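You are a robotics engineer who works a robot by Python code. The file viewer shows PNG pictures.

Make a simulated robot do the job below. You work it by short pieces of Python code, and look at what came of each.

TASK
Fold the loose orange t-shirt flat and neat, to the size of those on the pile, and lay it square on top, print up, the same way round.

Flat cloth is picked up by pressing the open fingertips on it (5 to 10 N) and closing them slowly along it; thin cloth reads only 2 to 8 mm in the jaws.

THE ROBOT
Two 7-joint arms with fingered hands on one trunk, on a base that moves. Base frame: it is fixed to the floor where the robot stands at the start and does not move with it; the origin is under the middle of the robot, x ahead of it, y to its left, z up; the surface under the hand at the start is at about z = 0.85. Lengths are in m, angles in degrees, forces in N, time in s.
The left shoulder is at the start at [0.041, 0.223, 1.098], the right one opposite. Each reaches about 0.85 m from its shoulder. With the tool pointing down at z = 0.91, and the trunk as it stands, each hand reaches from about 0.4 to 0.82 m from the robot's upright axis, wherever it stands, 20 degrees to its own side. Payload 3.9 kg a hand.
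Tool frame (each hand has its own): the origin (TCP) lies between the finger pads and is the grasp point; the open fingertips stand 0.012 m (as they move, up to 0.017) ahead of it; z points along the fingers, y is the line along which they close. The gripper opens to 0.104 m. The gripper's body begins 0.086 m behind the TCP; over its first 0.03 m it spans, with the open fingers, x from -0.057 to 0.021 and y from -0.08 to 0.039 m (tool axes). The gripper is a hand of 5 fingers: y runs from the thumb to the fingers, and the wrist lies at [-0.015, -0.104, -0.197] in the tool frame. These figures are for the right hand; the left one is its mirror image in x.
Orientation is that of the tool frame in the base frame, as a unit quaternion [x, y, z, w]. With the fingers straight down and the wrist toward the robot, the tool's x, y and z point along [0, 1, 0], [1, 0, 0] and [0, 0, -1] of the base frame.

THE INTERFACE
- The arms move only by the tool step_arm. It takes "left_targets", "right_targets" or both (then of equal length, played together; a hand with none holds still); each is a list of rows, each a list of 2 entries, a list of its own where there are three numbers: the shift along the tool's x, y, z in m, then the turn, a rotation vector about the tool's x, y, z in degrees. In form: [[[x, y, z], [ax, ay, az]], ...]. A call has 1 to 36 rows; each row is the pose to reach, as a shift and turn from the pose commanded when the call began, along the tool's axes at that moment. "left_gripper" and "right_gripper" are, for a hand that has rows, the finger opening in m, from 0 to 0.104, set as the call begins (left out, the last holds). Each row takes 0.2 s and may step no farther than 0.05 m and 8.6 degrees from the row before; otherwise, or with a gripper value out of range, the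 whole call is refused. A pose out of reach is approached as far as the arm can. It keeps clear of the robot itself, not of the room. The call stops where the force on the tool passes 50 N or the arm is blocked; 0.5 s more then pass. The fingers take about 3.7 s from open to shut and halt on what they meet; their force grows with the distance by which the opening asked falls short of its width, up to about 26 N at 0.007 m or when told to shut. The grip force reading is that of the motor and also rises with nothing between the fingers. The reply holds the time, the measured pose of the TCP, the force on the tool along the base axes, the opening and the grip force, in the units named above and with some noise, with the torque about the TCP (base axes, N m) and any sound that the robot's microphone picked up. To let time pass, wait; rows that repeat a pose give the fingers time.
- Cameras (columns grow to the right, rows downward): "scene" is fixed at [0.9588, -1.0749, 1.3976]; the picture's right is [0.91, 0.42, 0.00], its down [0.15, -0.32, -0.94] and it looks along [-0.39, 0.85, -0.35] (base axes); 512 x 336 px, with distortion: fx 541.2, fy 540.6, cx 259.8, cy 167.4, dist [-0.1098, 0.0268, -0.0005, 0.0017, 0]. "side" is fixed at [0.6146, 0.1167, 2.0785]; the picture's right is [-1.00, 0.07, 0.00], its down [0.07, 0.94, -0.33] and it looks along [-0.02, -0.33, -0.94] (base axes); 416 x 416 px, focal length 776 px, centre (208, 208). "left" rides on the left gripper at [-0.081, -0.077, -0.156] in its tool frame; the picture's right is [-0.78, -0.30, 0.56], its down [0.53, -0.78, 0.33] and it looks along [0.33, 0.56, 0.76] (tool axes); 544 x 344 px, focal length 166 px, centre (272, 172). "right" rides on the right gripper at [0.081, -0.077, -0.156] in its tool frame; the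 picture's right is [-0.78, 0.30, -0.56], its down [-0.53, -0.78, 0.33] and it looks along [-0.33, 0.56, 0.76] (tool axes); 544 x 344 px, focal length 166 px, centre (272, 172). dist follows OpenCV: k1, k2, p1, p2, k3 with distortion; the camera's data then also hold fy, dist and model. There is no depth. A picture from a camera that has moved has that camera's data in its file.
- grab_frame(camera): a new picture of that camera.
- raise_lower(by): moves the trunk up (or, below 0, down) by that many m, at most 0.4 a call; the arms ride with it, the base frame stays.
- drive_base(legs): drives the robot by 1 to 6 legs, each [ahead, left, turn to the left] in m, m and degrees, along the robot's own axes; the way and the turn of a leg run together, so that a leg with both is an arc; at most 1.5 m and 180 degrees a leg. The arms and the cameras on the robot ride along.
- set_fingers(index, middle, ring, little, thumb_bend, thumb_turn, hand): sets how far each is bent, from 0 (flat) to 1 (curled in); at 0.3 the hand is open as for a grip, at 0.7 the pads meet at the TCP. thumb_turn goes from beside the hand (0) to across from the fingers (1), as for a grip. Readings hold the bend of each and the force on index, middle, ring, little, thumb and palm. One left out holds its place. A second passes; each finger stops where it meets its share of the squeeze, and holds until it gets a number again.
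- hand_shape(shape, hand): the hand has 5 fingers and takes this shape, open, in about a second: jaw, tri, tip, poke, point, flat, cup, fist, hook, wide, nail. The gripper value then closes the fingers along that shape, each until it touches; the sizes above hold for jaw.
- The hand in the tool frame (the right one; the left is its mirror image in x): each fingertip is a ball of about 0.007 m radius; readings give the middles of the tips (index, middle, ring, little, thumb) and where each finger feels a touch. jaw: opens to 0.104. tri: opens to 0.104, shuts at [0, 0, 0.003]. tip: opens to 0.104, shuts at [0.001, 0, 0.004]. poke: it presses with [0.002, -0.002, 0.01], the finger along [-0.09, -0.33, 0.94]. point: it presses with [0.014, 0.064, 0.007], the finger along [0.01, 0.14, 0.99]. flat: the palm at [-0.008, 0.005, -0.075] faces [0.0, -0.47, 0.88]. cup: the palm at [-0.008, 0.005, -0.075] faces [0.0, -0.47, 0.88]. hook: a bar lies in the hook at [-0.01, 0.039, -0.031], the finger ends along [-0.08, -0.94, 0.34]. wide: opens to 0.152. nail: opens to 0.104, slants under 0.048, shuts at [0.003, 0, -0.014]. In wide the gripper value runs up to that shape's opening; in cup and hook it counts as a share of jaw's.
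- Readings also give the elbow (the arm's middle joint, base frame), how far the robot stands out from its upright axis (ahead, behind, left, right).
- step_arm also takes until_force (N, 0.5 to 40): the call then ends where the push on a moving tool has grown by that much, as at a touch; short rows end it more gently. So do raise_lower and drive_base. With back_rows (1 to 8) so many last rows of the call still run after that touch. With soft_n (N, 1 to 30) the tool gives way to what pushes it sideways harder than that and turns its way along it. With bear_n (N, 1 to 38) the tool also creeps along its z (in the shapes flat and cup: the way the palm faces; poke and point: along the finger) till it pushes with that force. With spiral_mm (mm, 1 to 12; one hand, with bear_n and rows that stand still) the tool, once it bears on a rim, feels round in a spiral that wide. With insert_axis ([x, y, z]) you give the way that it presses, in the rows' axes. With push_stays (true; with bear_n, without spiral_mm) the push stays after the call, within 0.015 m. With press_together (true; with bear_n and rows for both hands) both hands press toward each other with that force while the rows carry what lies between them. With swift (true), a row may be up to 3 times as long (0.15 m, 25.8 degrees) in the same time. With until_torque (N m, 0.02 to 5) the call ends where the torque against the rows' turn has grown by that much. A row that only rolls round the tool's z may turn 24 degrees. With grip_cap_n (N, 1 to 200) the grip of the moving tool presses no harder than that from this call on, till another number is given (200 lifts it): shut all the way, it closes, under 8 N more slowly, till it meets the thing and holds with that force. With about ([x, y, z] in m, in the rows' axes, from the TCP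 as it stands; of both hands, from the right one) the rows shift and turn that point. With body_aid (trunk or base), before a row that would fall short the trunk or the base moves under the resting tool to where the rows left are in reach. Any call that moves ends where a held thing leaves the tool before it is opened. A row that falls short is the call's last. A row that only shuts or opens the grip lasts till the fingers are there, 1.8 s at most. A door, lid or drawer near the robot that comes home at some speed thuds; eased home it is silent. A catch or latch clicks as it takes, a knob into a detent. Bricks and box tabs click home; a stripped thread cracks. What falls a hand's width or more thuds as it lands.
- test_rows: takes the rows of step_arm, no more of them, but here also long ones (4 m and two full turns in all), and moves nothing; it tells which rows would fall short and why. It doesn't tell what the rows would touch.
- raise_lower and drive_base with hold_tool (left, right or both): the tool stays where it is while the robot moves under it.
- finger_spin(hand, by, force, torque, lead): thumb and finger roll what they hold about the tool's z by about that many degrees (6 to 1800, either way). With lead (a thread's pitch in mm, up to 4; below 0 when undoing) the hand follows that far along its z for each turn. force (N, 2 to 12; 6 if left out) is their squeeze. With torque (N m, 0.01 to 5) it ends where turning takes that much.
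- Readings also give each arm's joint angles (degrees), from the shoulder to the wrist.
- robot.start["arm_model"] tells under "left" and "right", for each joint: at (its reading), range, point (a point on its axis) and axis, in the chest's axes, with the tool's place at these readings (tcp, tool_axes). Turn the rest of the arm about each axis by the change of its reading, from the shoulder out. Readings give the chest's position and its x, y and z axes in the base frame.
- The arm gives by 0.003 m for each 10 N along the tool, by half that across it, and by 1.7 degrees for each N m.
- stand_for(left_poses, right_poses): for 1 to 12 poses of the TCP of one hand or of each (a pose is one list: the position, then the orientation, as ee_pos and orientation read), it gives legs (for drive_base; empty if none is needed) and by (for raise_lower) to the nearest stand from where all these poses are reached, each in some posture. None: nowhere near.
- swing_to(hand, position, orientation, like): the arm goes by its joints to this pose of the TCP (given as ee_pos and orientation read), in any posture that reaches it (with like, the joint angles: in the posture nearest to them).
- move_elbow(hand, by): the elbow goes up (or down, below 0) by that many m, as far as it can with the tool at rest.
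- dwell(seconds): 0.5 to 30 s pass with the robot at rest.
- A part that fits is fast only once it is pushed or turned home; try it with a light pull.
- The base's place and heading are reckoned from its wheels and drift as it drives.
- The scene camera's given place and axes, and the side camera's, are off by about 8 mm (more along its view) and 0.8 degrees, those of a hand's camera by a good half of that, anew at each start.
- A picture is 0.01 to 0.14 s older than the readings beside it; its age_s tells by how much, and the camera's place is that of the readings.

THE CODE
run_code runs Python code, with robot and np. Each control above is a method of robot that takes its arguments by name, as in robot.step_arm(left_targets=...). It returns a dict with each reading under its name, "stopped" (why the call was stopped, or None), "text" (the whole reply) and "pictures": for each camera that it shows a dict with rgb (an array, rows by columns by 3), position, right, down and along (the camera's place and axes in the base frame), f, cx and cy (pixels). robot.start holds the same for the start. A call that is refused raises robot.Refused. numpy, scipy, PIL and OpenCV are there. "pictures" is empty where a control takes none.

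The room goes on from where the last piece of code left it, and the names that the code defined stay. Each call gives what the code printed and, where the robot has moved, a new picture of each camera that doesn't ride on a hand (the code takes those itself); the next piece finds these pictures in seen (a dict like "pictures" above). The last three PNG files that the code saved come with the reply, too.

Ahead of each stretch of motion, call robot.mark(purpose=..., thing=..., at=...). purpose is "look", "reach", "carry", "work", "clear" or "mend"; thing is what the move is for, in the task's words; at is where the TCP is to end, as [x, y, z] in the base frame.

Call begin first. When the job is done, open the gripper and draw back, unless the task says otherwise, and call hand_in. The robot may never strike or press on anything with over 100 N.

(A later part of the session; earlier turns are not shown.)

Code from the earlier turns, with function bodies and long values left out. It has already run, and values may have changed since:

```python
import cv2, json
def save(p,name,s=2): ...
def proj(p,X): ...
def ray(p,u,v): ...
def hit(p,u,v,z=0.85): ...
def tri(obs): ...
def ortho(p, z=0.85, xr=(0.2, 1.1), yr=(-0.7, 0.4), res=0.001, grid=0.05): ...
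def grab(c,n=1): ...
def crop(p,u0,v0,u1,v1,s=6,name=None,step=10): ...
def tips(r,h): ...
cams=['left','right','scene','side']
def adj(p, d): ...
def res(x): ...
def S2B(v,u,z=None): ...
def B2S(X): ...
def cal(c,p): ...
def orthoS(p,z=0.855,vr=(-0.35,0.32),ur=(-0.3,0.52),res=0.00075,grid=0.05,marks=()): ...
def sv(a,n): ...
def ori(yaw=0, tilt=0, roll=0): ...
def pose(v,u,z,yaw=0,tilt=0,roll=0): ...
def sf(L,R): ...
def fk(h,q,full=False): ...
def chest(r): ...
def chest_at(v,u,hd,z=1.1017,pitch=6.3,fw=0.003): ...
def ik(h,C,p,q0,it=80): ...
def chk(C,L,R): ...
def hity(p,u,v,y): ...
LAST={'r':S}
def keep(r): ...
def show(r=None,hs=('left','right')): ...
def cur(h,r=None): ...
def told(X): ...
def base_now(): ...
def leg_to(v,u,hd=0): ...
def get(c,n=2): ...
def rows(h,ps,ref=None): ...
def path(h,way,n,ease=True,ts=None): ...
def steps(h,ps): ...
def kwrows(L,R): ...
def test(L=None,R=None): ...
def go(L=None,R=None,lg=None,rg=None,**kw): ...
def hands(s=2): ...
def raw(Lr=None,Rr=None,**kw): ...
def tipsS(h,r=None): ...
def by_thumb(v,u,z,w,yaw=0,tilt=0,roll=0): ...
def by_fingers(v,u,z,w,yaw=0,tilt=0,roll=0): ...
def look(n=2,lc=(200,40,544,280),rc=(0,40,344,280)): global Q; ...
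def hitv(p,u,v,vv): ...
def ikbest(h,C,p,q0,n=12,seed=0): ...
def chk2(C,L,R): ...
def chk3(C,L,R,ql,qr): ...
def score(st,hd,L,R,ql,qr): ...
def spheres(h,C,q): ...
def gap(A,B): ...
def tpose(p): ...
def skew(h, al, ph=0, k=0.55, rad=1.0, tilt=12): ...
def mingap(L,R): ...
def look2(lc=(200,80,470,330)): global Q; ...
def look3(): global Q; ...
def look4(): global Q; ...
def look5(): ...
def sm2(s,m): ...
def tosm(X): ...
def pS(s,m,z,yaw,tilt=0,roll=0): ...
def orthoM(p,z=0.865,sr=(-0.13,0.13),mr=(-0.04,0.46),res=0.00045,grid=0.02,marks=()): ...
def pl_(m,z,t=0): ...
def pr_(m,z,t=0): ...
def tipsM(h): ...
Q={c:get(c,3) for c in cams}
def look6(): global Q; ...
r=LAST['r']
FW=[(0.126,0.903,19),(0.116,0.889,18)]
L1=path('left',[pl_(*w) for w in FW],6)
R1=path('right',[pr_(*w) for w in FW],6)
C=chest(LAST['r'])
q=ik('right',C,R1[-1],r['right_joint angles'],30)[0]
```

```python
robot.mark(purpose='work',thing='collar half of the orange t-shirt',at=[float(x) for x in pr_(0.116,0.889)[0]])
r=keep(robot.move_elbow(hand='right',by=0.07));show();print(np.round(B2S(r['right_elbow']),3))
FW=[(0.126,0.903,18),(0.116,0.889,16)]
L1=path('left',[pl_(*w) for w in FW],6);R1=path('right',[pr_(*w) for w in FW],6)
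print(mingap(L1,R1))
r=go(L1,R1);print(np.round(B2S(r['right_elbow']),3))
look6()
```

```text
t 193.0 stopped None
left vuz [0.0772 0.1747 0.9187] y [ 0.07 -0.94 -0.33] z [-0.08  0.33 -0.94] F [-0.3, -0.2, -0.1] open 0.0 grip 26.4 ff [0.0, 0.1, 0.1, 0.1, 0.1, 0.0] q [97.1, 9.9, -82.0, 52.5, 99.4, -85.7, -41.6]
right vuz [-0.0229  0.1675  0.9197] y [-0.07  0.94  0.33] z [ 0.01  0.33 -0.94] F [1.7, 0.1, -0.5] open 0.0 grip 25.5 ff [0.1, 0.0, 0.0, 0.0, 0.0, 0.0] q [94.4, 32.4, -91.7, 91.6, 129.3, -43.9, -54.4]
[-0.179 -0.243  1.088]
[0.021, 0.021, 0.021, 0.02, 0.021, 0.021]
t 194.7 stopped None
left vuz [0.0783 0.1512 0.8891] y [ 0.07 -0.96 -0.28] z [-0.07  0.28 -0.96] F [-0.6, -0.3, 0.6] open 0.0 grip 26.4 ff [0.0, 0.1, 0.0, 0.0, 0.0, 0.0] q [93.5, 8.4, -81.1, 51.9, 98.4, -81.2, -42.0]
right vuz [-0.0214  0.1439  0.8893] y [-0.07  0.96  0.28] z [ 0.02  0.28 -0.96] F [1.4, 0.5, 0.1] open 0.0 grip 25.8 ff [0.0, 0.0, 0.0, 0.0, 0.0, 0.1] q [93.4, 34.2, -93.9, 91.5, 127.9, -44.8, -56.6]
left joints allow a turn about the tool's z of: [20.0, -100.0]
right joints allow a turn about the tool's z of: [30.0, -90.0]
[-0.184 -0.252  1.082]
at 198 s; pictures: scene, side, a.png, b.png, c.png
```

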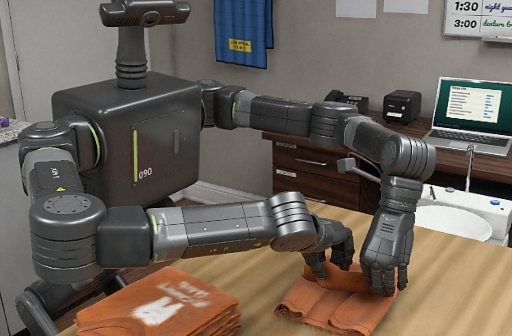

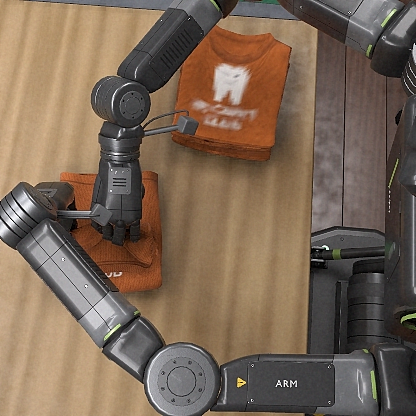

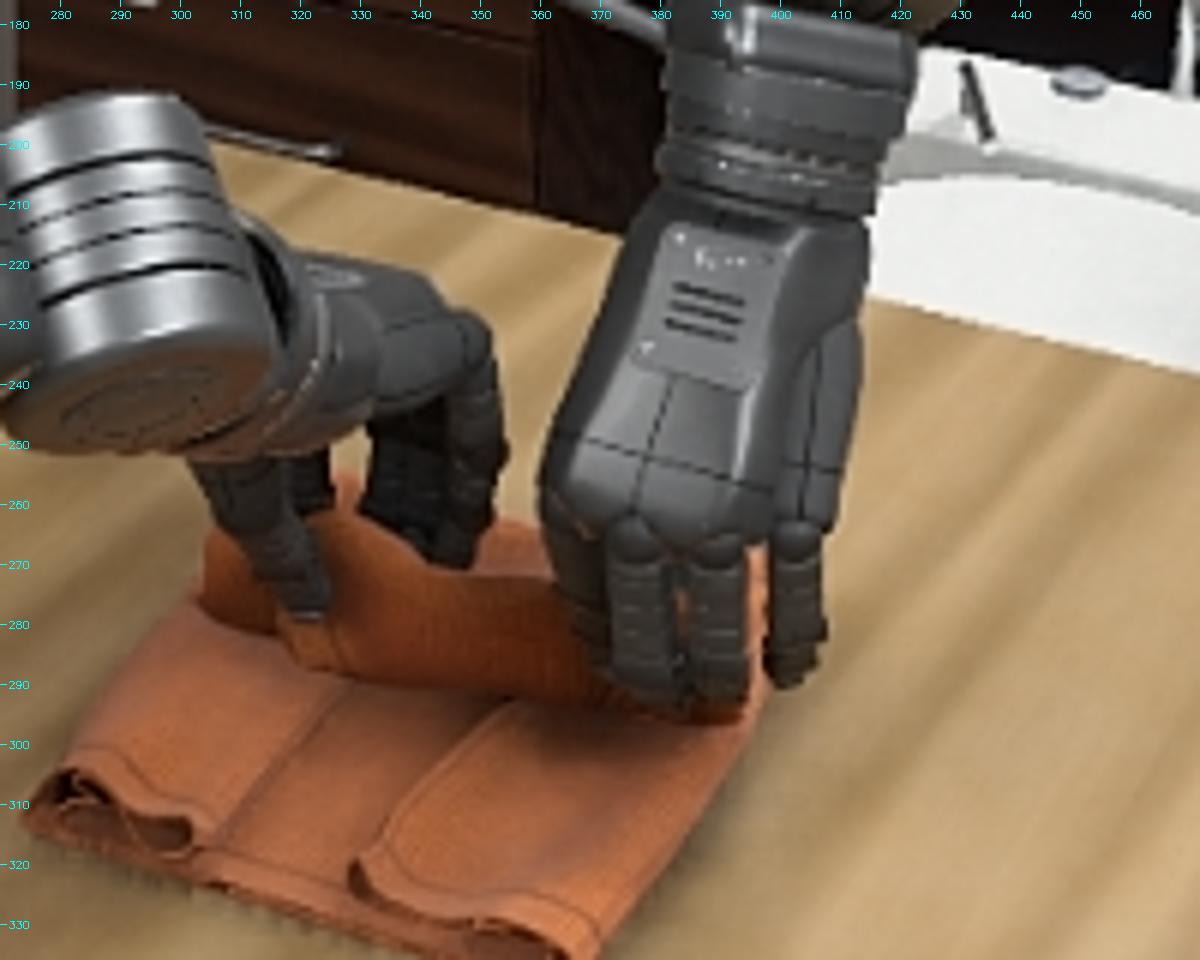

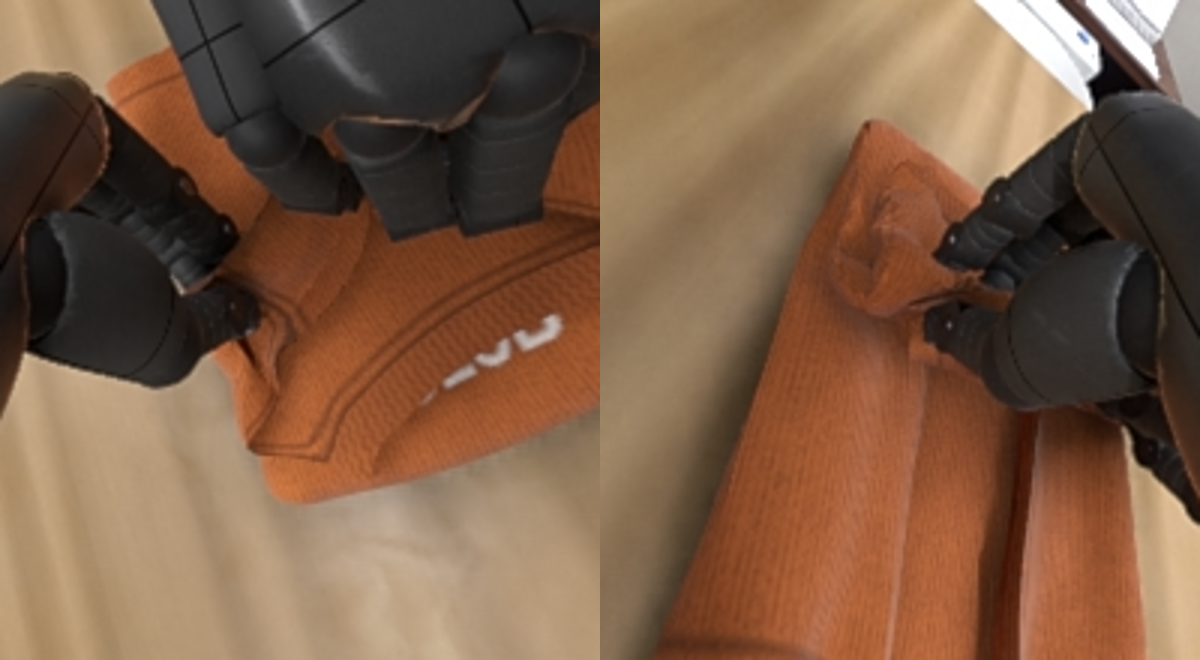

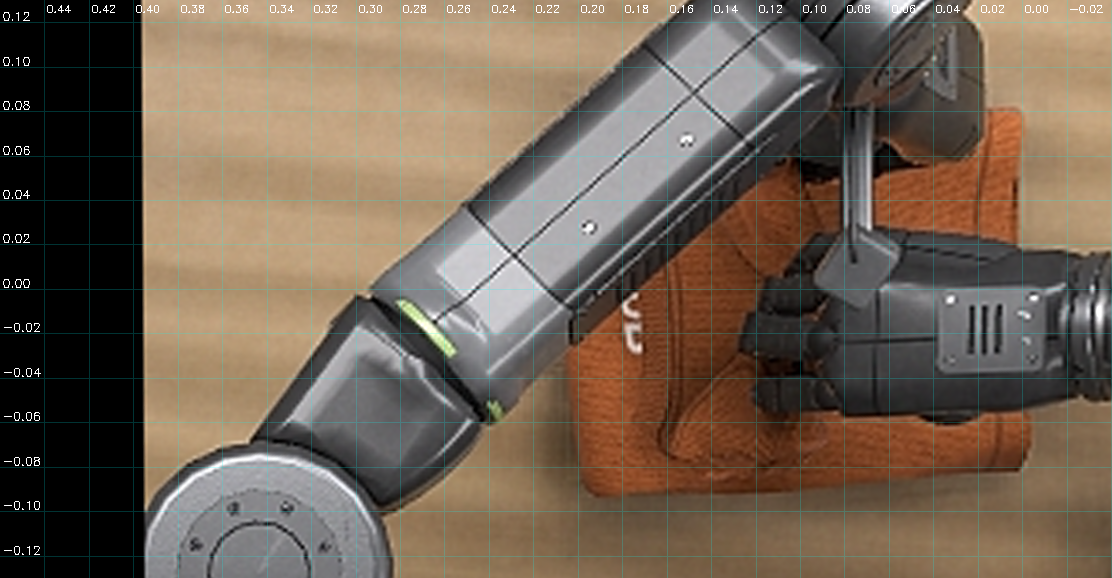

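```python
FW=[(0.114,0.889,16),(0.111,0.889,16),(0.108,0.890,16),(0.105,0.892,16),(0.102,0.895,15),(0.099,0.901,14),(0.096,0.911,12),(0.095,0.925,9),(0.097,0.94,6),(0.102,0.952,3),(0.108,0.958,0)]
L1=[pl_(*w) for w in FW];R1=[pr_(*w) for w in FW]
print(mingap(L1,R1))
robot.mark(purpose='clear',thing='collar half of the orange t-shirt',at=[float(x) for x in R1[-1][0]])
r=go(L1,R1,lg=0.034,rg=0.034)
look6()
sv(np.hstack([orthoM(Q[c],z=0.872,mr=(-0.03,0.24),sr=(-0.12,0.12),res=0.0004) for c in('left','right')]),'b.png')
```

```text
[0.021, 0.021, 0.021, 0.021, 0.021, 0.021, 0.021, 0.021, 0.021, 0.021, 0.021]
t 201.5 stopped None
left vuz [0.0795 0.1433 0.9583] y [ 0.08 -1.    0.01] z [-0.05 -0.01 -1.  ] F [0.3, -0.1, -0.1] open 0.036 grip 0.0 ff [0.0, 0.0, 0.0, 0.1, 0.0, 0.1] q [93.6, 15.3, -72.2, 57.7, 106.3, -77.6, -43.5]
right vuz [-0.0205  0.1352  0.9576] y [-0.07  1.   -0.  ] z [ 0.03 -0.   -1.  ] F [-0.1, 0.5, -0.4] open 0.034 grip 0.2 ff [0.1, 0.0, 0.0, 0.0, 0.1, 0.1] q [109.2, 27.8, -98.5, 89.2, 123.4, -57.4, -41.4]
left joints allow a turn about the tool's z of: [30.0, -100.0]
right joints allow a turn about the tool's z of: [200.0, -90.0]
at 201 s; pictures: scene, side, a.png, c.png, b.png
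```

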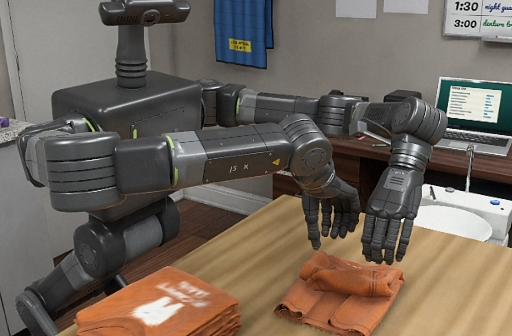

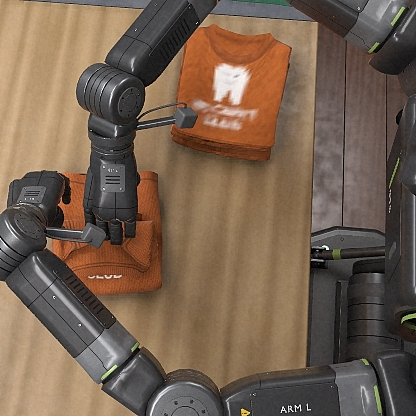

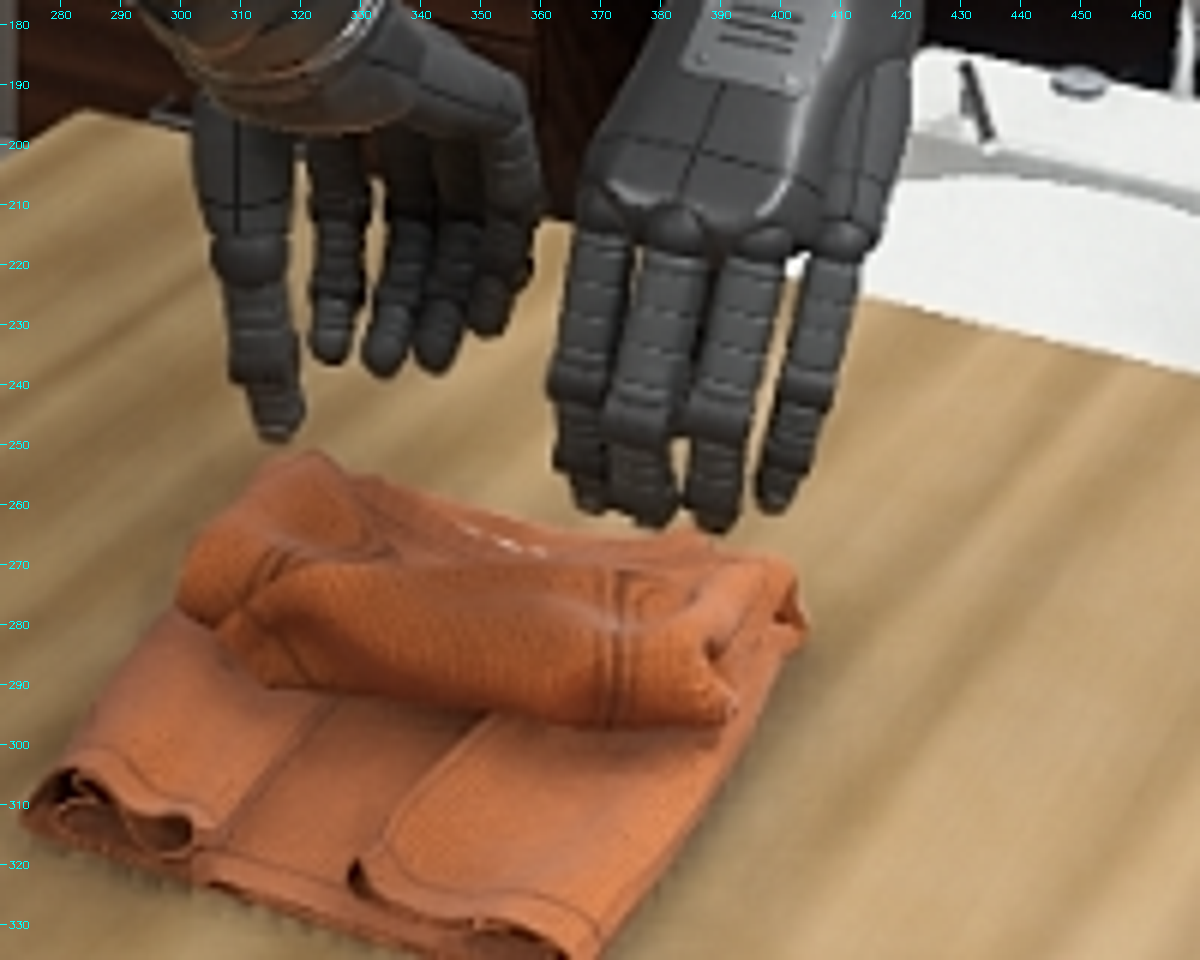

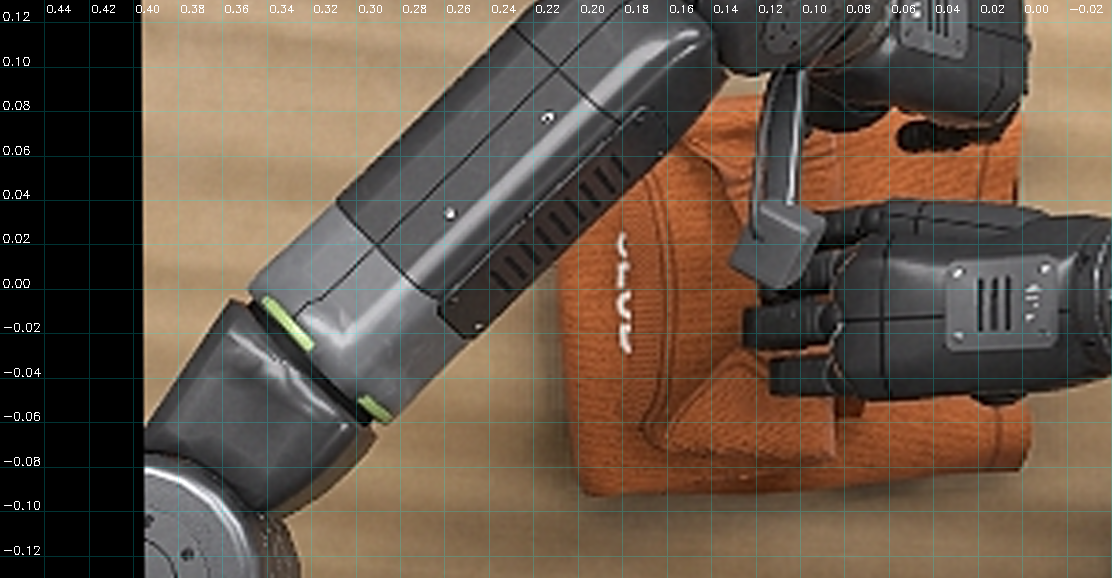

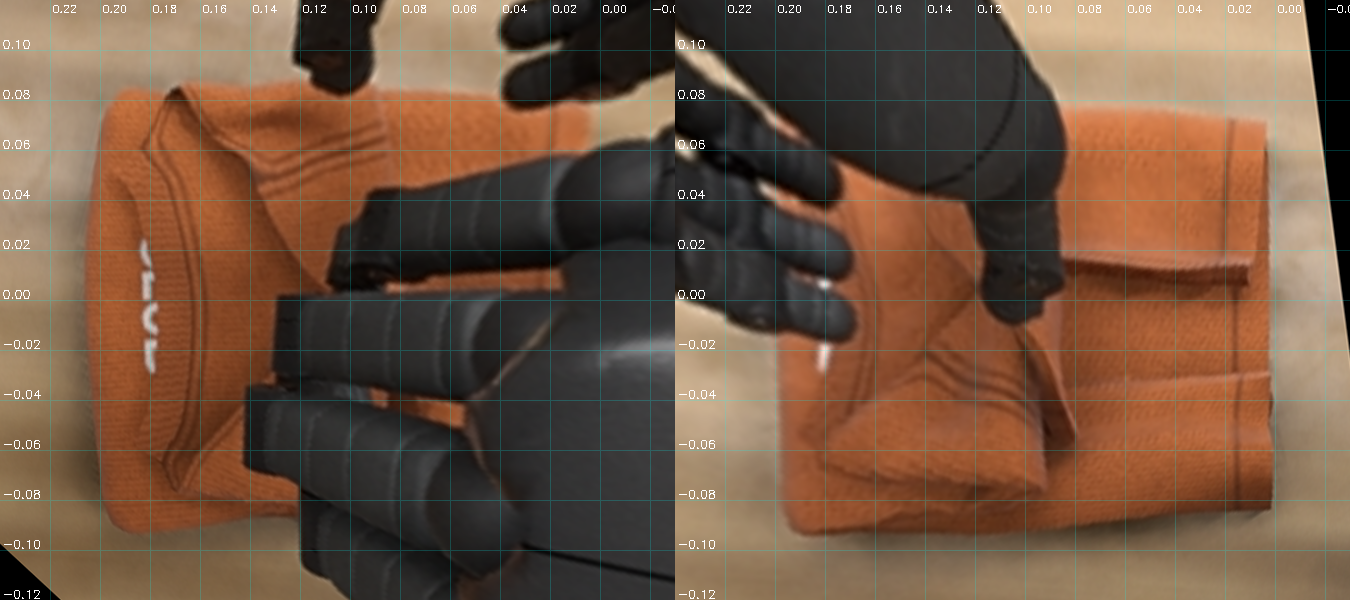

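```python
Q={c:get(c,4) for c in cams}
crop(Q['scene'],290,240,410,305,10,'a.png',step=5)
crop(Q['left'],230,170,410,290,7,'b.png',step=10)
crop(Q['right'],160,130,300,260,8,'c.png',step=10);
print(tosm(Q['left']['position']),tosm(Q['right']['position']),tosm(Q['scene']['position']),tosm(Q['side']['position']))
```

```text
[-0.0107  0.1831  1.1128] [-0.1231  0.0358  1.1051] [ 0.2917 -0.6696  1.392 ] [-0.1571  0.4801  2.0809]
at 201 s; pictures: a.png, b.png, c.png
```

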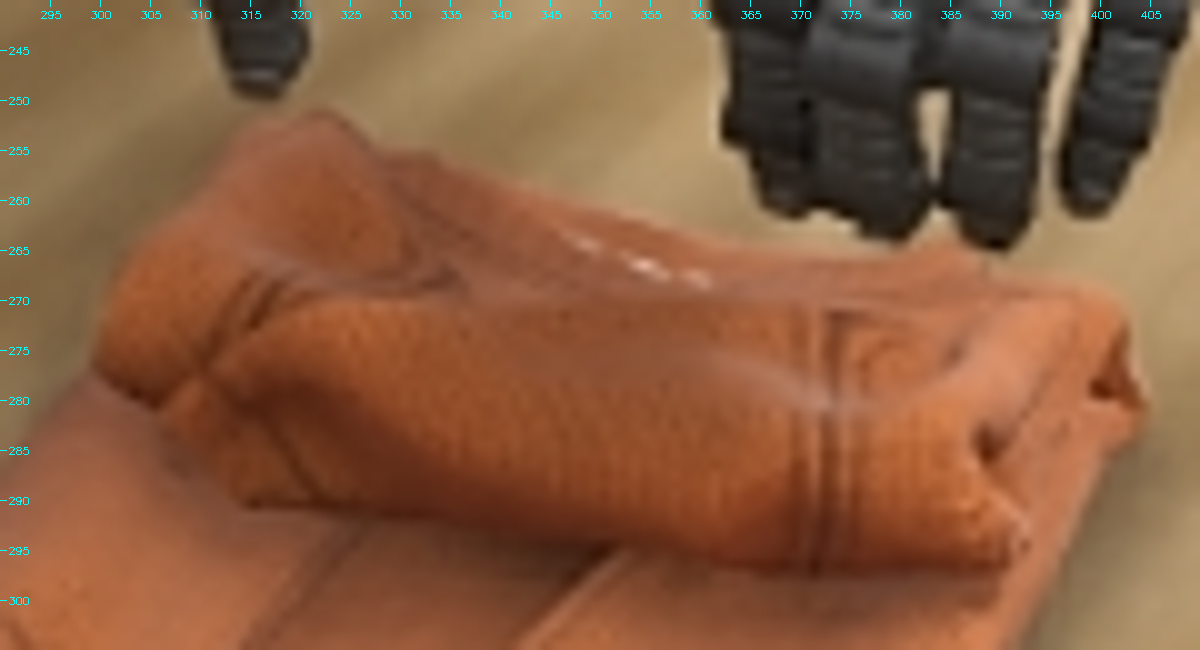

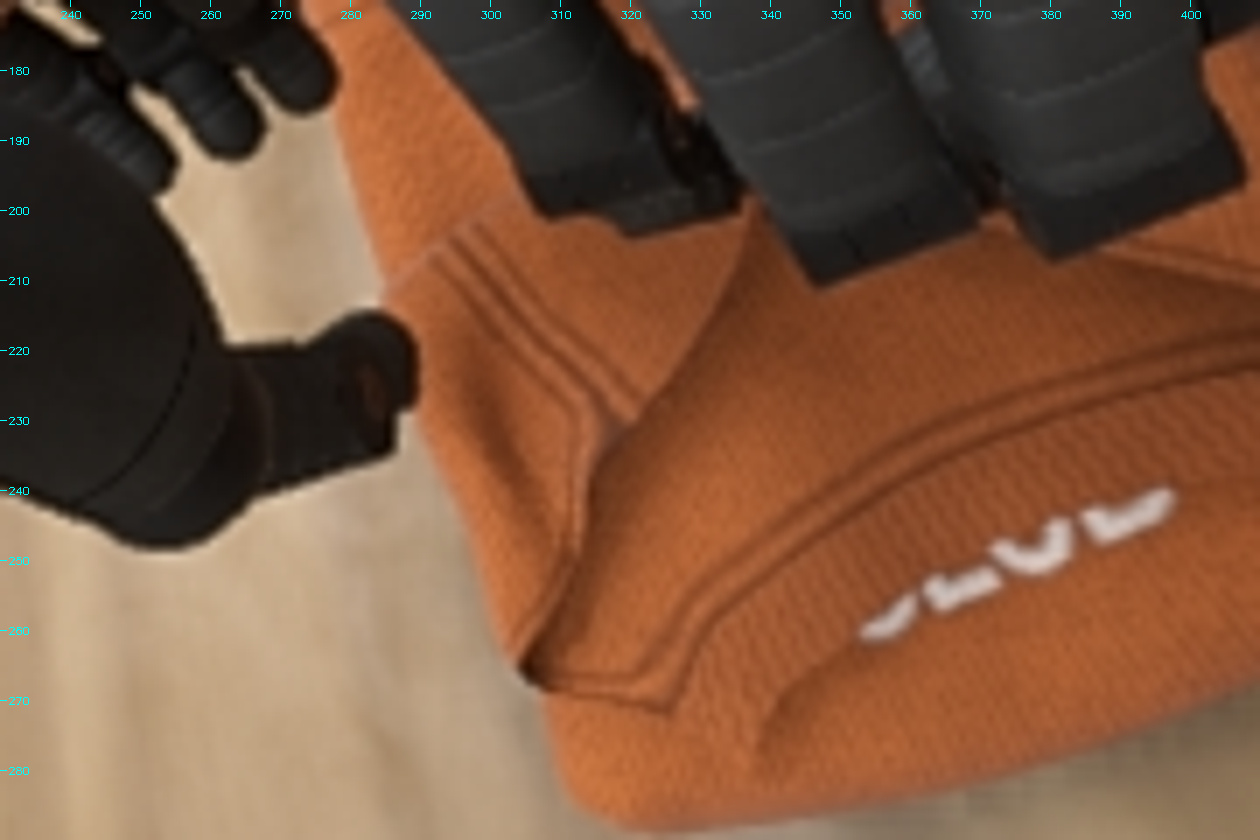

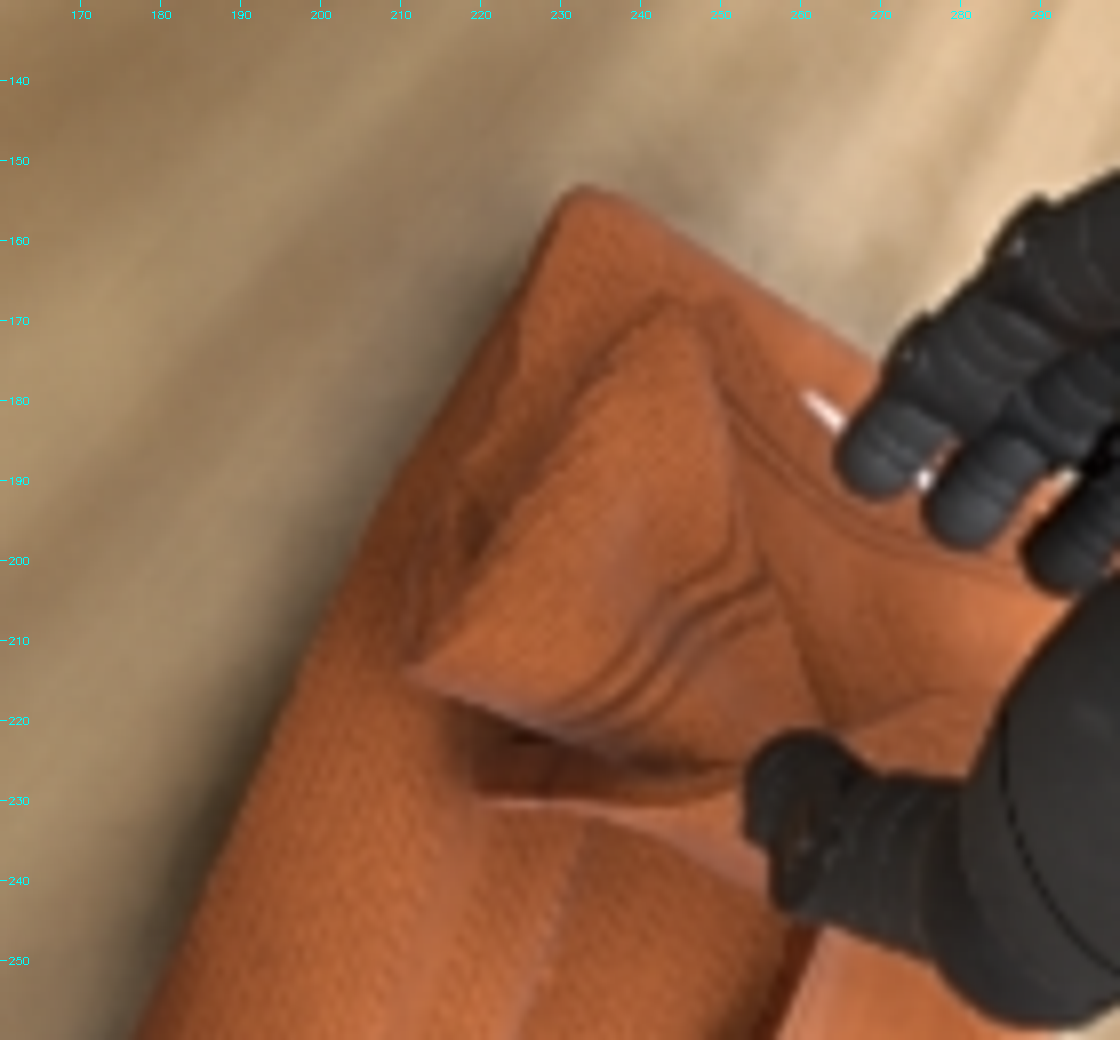

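```python
def T_(*obs):
    X,e=tri([(Q[c],u,v) for c,u,v in obs]);print(tosm(X),np.round(e,1).tolist());return X
T_(('left',304.5,265),('scene',402,272))
T_(('left',326,271.5),('scene',384,264))
T_(('left',379,249),('scene',354.5,266.5))
T_(('right',243,168),('scene',322,251.5))
T_(('right',254,202),('scene',333,268))
T_(('left',317,232),('scene',374,271))
T_(('right',211,213.5),('scene',300,272))
T_(('right',219,230),('scene',306,281))
crop(Q['side'],70,215,175,305,11,'a.png',step=5)
crop(Q['left'],340,150,500,290,7,'b.png',step=10);
```

```text
[0.082  0.1708 0.8876] [[-2.2, 2.3], [-2.2, 0.6]]
[0.0516 0.1822 0.8918] [[1.7, -1.9], [1.5, -0.3]]
[-0.0073  0.1808  0.8708] [[-0.3, 0.3], [-0.3, -0.0]]
[-0.0695  0.1691  0.8919] [[0.6, -0.2], [-0.4, 0.3]]
[-0.0302  0.1323  0.8866] [[-0.1, 0.0], [0.1, -0.0]]
[0.0438 0.1416 0.8957] [[0.2, -0.2], [0.2, -0.0]]
[-0.0776  0.0901  0.8866] [[1.2, -0.2], [-0.7, 0.3]]
[-0.0582  0.0771  0.8811] [[0.2, -0.0], [-0.1, 0.1]]
at 201 s; pictures: a.png, b.png
```

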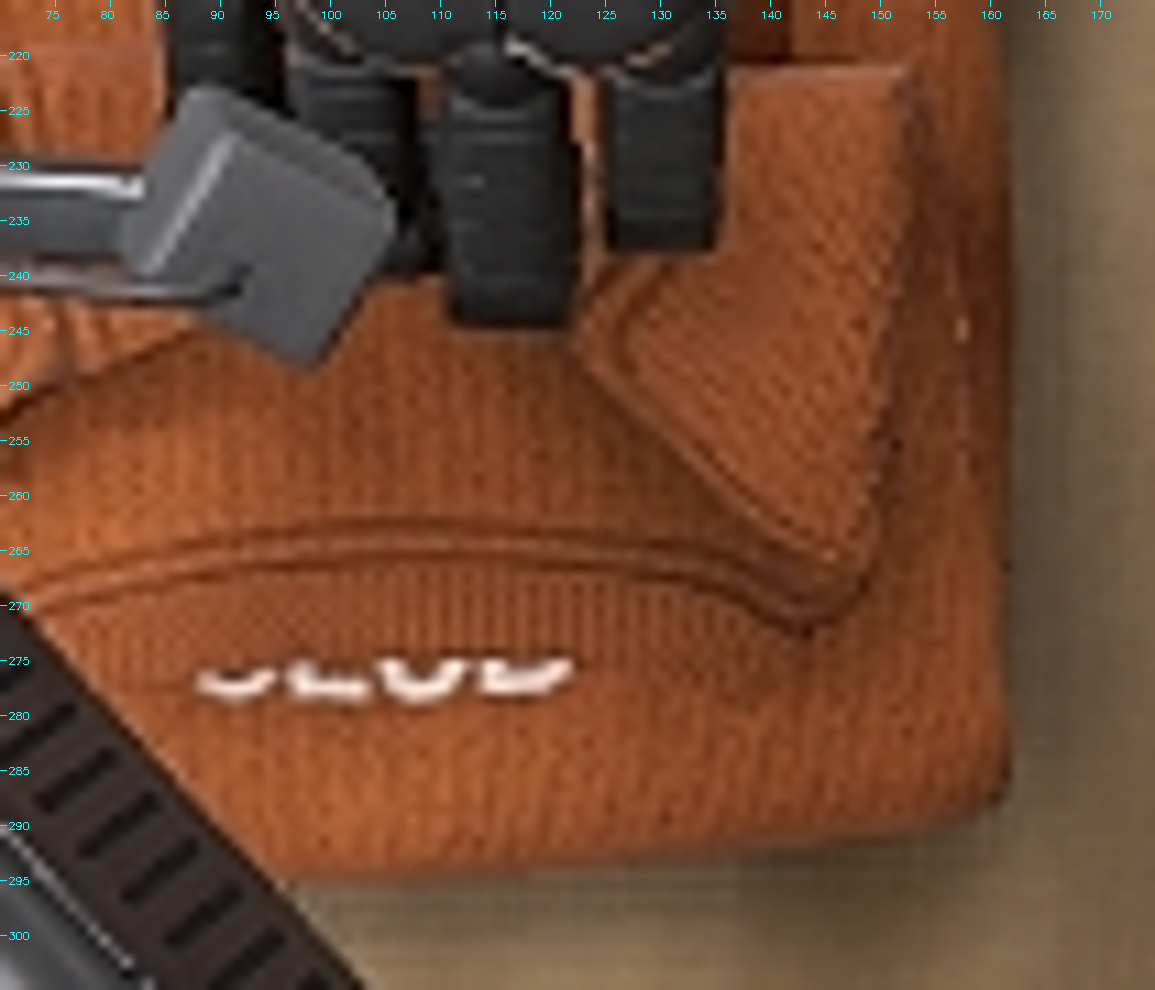

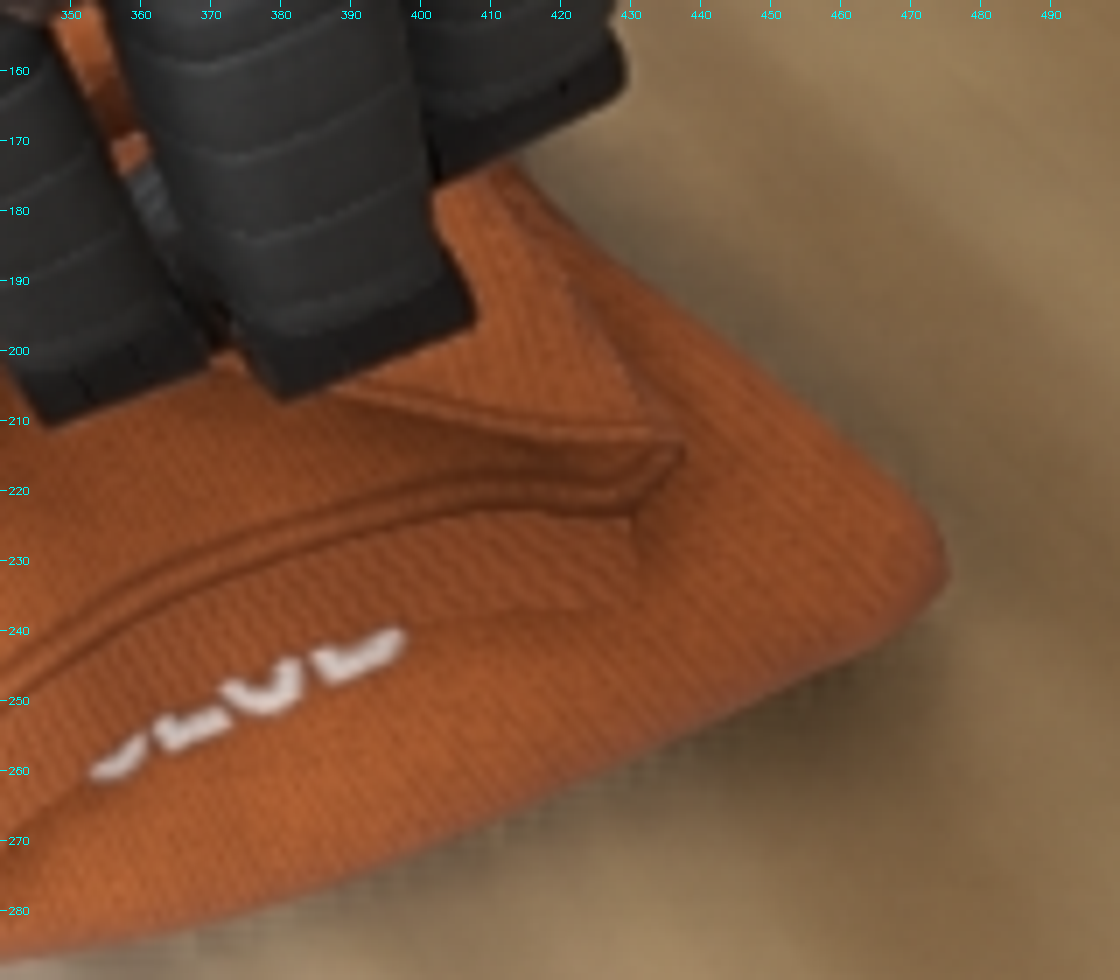

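```python
def M2B(s,m,z):
    v,u=sm2(s,m);return S2B(v,u,z)
def epi(src,pts,dst,box,sc,zs=(0.86,0.87,0.88,0.89,0.90)):
    a=crop(Q[dst],*box,sc,step=5).copy()
    cols=[(0,0,255),(0,255,0),(255,255,0),(255,0,255),(0,255,255),(255,255,255)]
    for i,(u,v) in enumerate(pts):
        for z in zs:
            X=hit(Q[src],u,v,z);q=proj(Q[dst],X[None])[0]
            c=(int((q[0]-box[0])*sc),int((q[1]-box[1])*sc));cv2.circle(a,c,3,cols[i],-1);cv2.putText(a,'%d'%round((z-0.8)*100),(c[0]+3,c[1]),0,0.4,cols[i],1)
        print(i,tosm(hit(Q[src],u,v,0.88)))
    return a
sv(epi('left',[(304.5,265),(326,271.5),(311,250),(296,245),(288,222),(314,282)],'scene',(360,255,415,305),20),'a.png')
```

```text
0 [0.0812 0.1688 0.88  ]
1 [0.0578 0.1833 0.88  ]
2 [0.0653 0.1558 0.88  ]
3 [0.0829 0.1428 0.88  ]
4 [0.0825 0.1093 0.88  ]
5 [0.077  0.1891 0.88  ]
at 201 s; pictures: a.png
```

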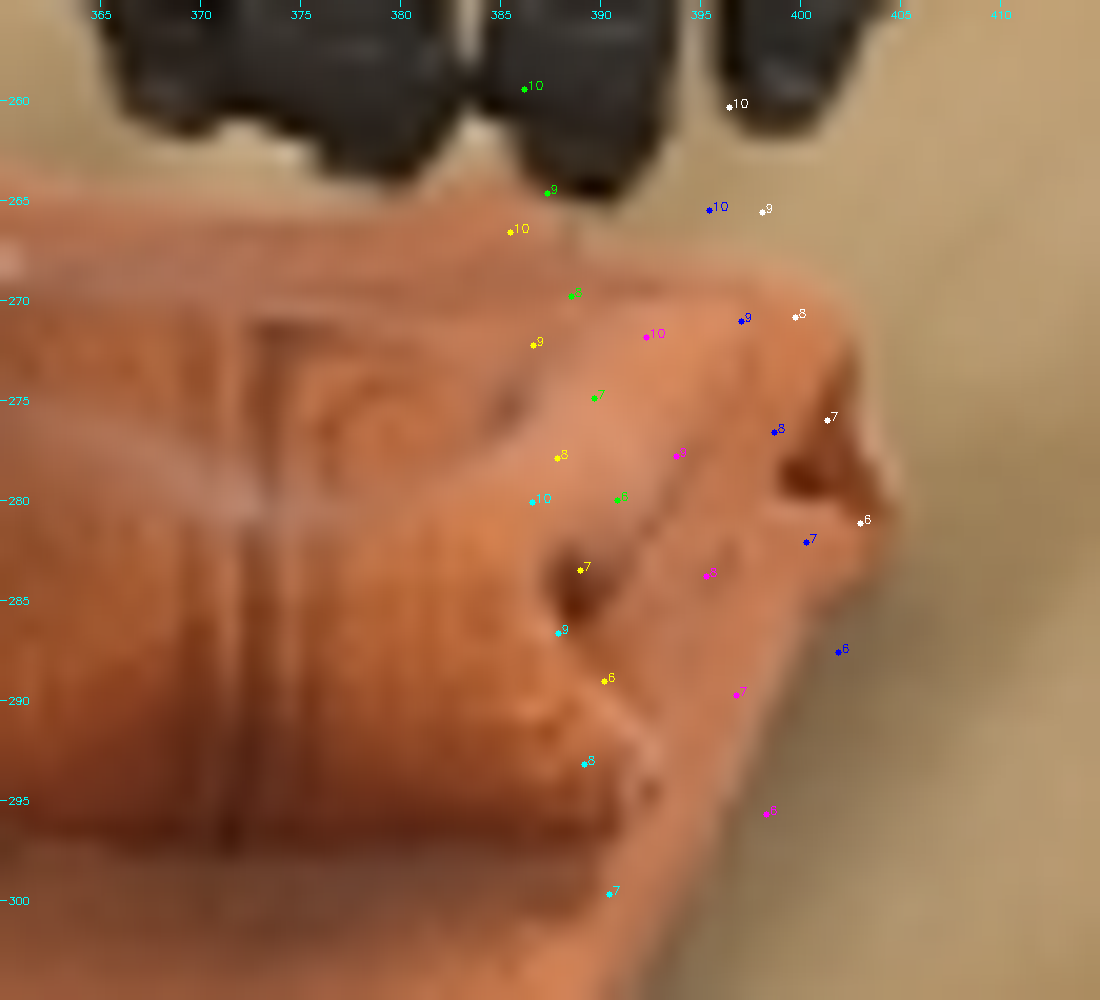

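```python
C=chest(LAST['r']);r=LAST['r']
def trial(yl,tl,yr,tr,rl=0,rr=0):
    L1=path('left',[pS(0.074,0.157,0.893,yl,tl,rl)],8);R1=path('right',[pS(-0.068,0.16,0.89,yr,tr,rr)],8)
    ql=r['left_joint angles'];qr=r['right_joint angles']
    for a,b in zip(L1,R1):
        ol=ik('left',C,a,ql,25);orr=ik('right',C,b,qr,25);ql=ol[0];qr=orr[0]
    return round(float(gap(spheres('left',C,ql)[0],spheres('right',C,qr)[0])),3),np.round(ql),np.round(qr)
for o in [(-25,0,25,10),(-25,0,25,20),(-25,-8,25,15),(-35,0,35,10),(-35,-5,20,15),(-20,-10,15,20),(-40,0,40,5),(-30,-5,30,15)]:
    print(o,*trial(*o))
```

```text
(-25, 0, 25, 10) 0.015 [ 91.  28. -84.  90.  60. -66.  45.] [ 94.  24. -95. 119.  41. -70.  76.]
(-25, 0, 25, 20) 0.029 [ 91.  28. -84.  90.  60. -66.  45.] [ 85.  26. -91. 124.  23. -72.  78.]
(-25, -8, 25, 15) 0.037 [ 94.  24. -86.  81.  70. -70.  39.] [ 90.  25. -93. 122.  32. -71.  77.]
(-35, 0, 35, 10) 0.007 [ 90.  29. -82.  88.  66. -62.  31.] [ 93.  27. -93. 118.  44. -61.  64.]
(-35, -5, 20, 15) 0.031 [ 92.  26. -83.  83.  71. -65.  28.] [ 91.  23. -94. 122.  31. -76.  83.]
(-20, -10, 15, 20) 0.044 [ 95.  23. -87.  80.  70. -72.  44.] [ 88.  21. -94. 124.  22. -84.  88.]
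(-40, 0, 40, 5) -0.0 [ 89.  29. -81.  87.  69. -61.  24.] [ 97.  26. -95. 114.  56. -57.  54.]
(-30, -5, 30, 15) 0.03 [ 92.  26. -84.  84.  68. -67.  35.] [ 89.  27. -92. 121.  34. -66.  72.]
at 201 s; pictures: none, as the robot has not moved
```

```python
YL,TL,YR,TR=-22,-8,22,8
L1=path('left',[pS(0.088,0.135,0.955,-65,-8,-4),pS(0.076,0.157,0.92,YL,TL)],14,ts=[0,0.45,1])
R1=path('right',[pS(-0.07,0.125,0.95,60,6,-2),pS(-0.069,0.16,0.916,YR,TR)],14,ts=[0,0.45,1])
print(steps('left',L1),steps('right',R1),mingap(L1,R1))
FL=[(0.157,0.894),(0.15,0.915),(0.125,0.937),(0.09,0.945),(0.055,0.93)]
L2=L1+[pS(0.074,m,z,YL,TL) for m,z in FL];R2=R1+[pS(-0.07,m,z-0.004,YR,TR) for m,z in FL]
print(mingap(L2,R2)[-5:]);print(robot.test_rows(**kwrows(L2,R2))['text'][:200])
```

```text
(np.float64(0.007), np.float64(6.9)) (np.float64(0.007), np.float64(6.1)) [0.03, 0.038, 0.04, 0.043, 0.046, 0.047, 0.044, 0.04, 0.037, 0.036, 0.036, 0.038, 0.036, 0.033]
[0.032, 0.032, 0.032, 0.032, 0.032]
every row is in reach
left fingertips at the last pose, as now bent (base frame): [[0.819, -0.343, 0.922], [0.826, -0.327, 0.922], [0.836, -0.313, 0.926], [0.845, -0.301, 0.938], [0.778, -0.315, 0.93]
at 201 s; pictures: scene, side
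```

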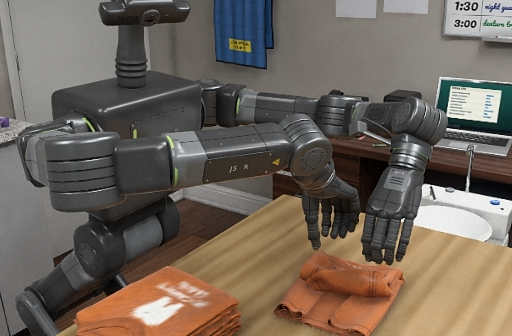

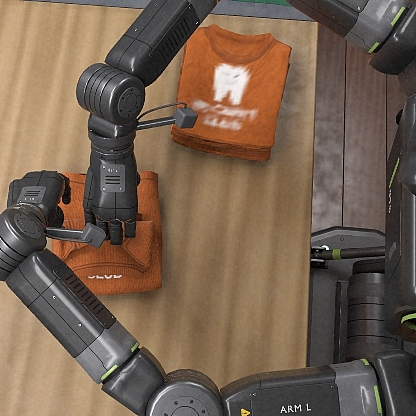

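```python
robot.mark(purpose='reach',thing='shoulder corners of the orange t-shirt',at=[float(x) for x in pS(-0.069,0.16,0.889,0)[0]])
r=go(L1,R1,lg=0.022,rg=0.022)
print(tipsM('left'));print(tipsM('right'))
Q={c:get(c,4) for c in cams}
crop(Q['scene'],290,225,420,305,9,'a.png',step=5)
crop(Q['left'],230,140,400,290,7,'b.png',step=10)
crop(Q['right'],150,140,320,290,7,'c.png',step=10);
print(tosm(Q['left']['position']),tosm(Q['right']['position']))
```

```text
t 205.5 stopped None
left vuz [0.0913 0.1929 0.9195] y [ 0.94 -0.31 -0.14] z [-0.13  0.04 -0.99] F [0.3, 0.1, 0.1] open 0.0204 grip 0.1 ff [0.0, 0.0, 0.0, 0.0, 0.1, 0.1] q [99.7, 23.8, -89.7, 81.5, 73.4, -70.1, 43.0]
right vuz [-0.0529  0.186   0.9151] y [0.89 0.44 0.14] z [ 0.13  0.06 -0.99] F [0.3, 0.8, -0.2] open 0.0236 grip 0.1 ff [0.1, 0.0, 0.1, 0.1, 0.0, 0.0] q [120.2, 16.9, -114.8, 118.2, 52.0, -56.5, 93.6]
left joints allow a turn about the tool's z of: [90.0, -100.0]
right joints allow a turn about the tool's z of: [110.0, -40.0]
[[0.0893 0.1456 0.9131]
 [0.0959 0.16   0.9123]
 [0.1031 0.1754 0.9175]
 [0.1127 0.1883 0.9283]
 [0.0574 0.1644 0.9194]]
[[-0.054   0.1728  0.9133]
 [-0.0484  0.1574  0.9135]
 [-0.0423  0.1425  0.9177]
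 [-0.0347  0.1277  0.93  ]
 [-0.0855  0.1548  0.9086]]
[-0.0048  0.1029  1.0796] [-0.1831  0.1976  1.0531]
at 206 s; pictures: scene, side, a.png, b.png, c.png
```

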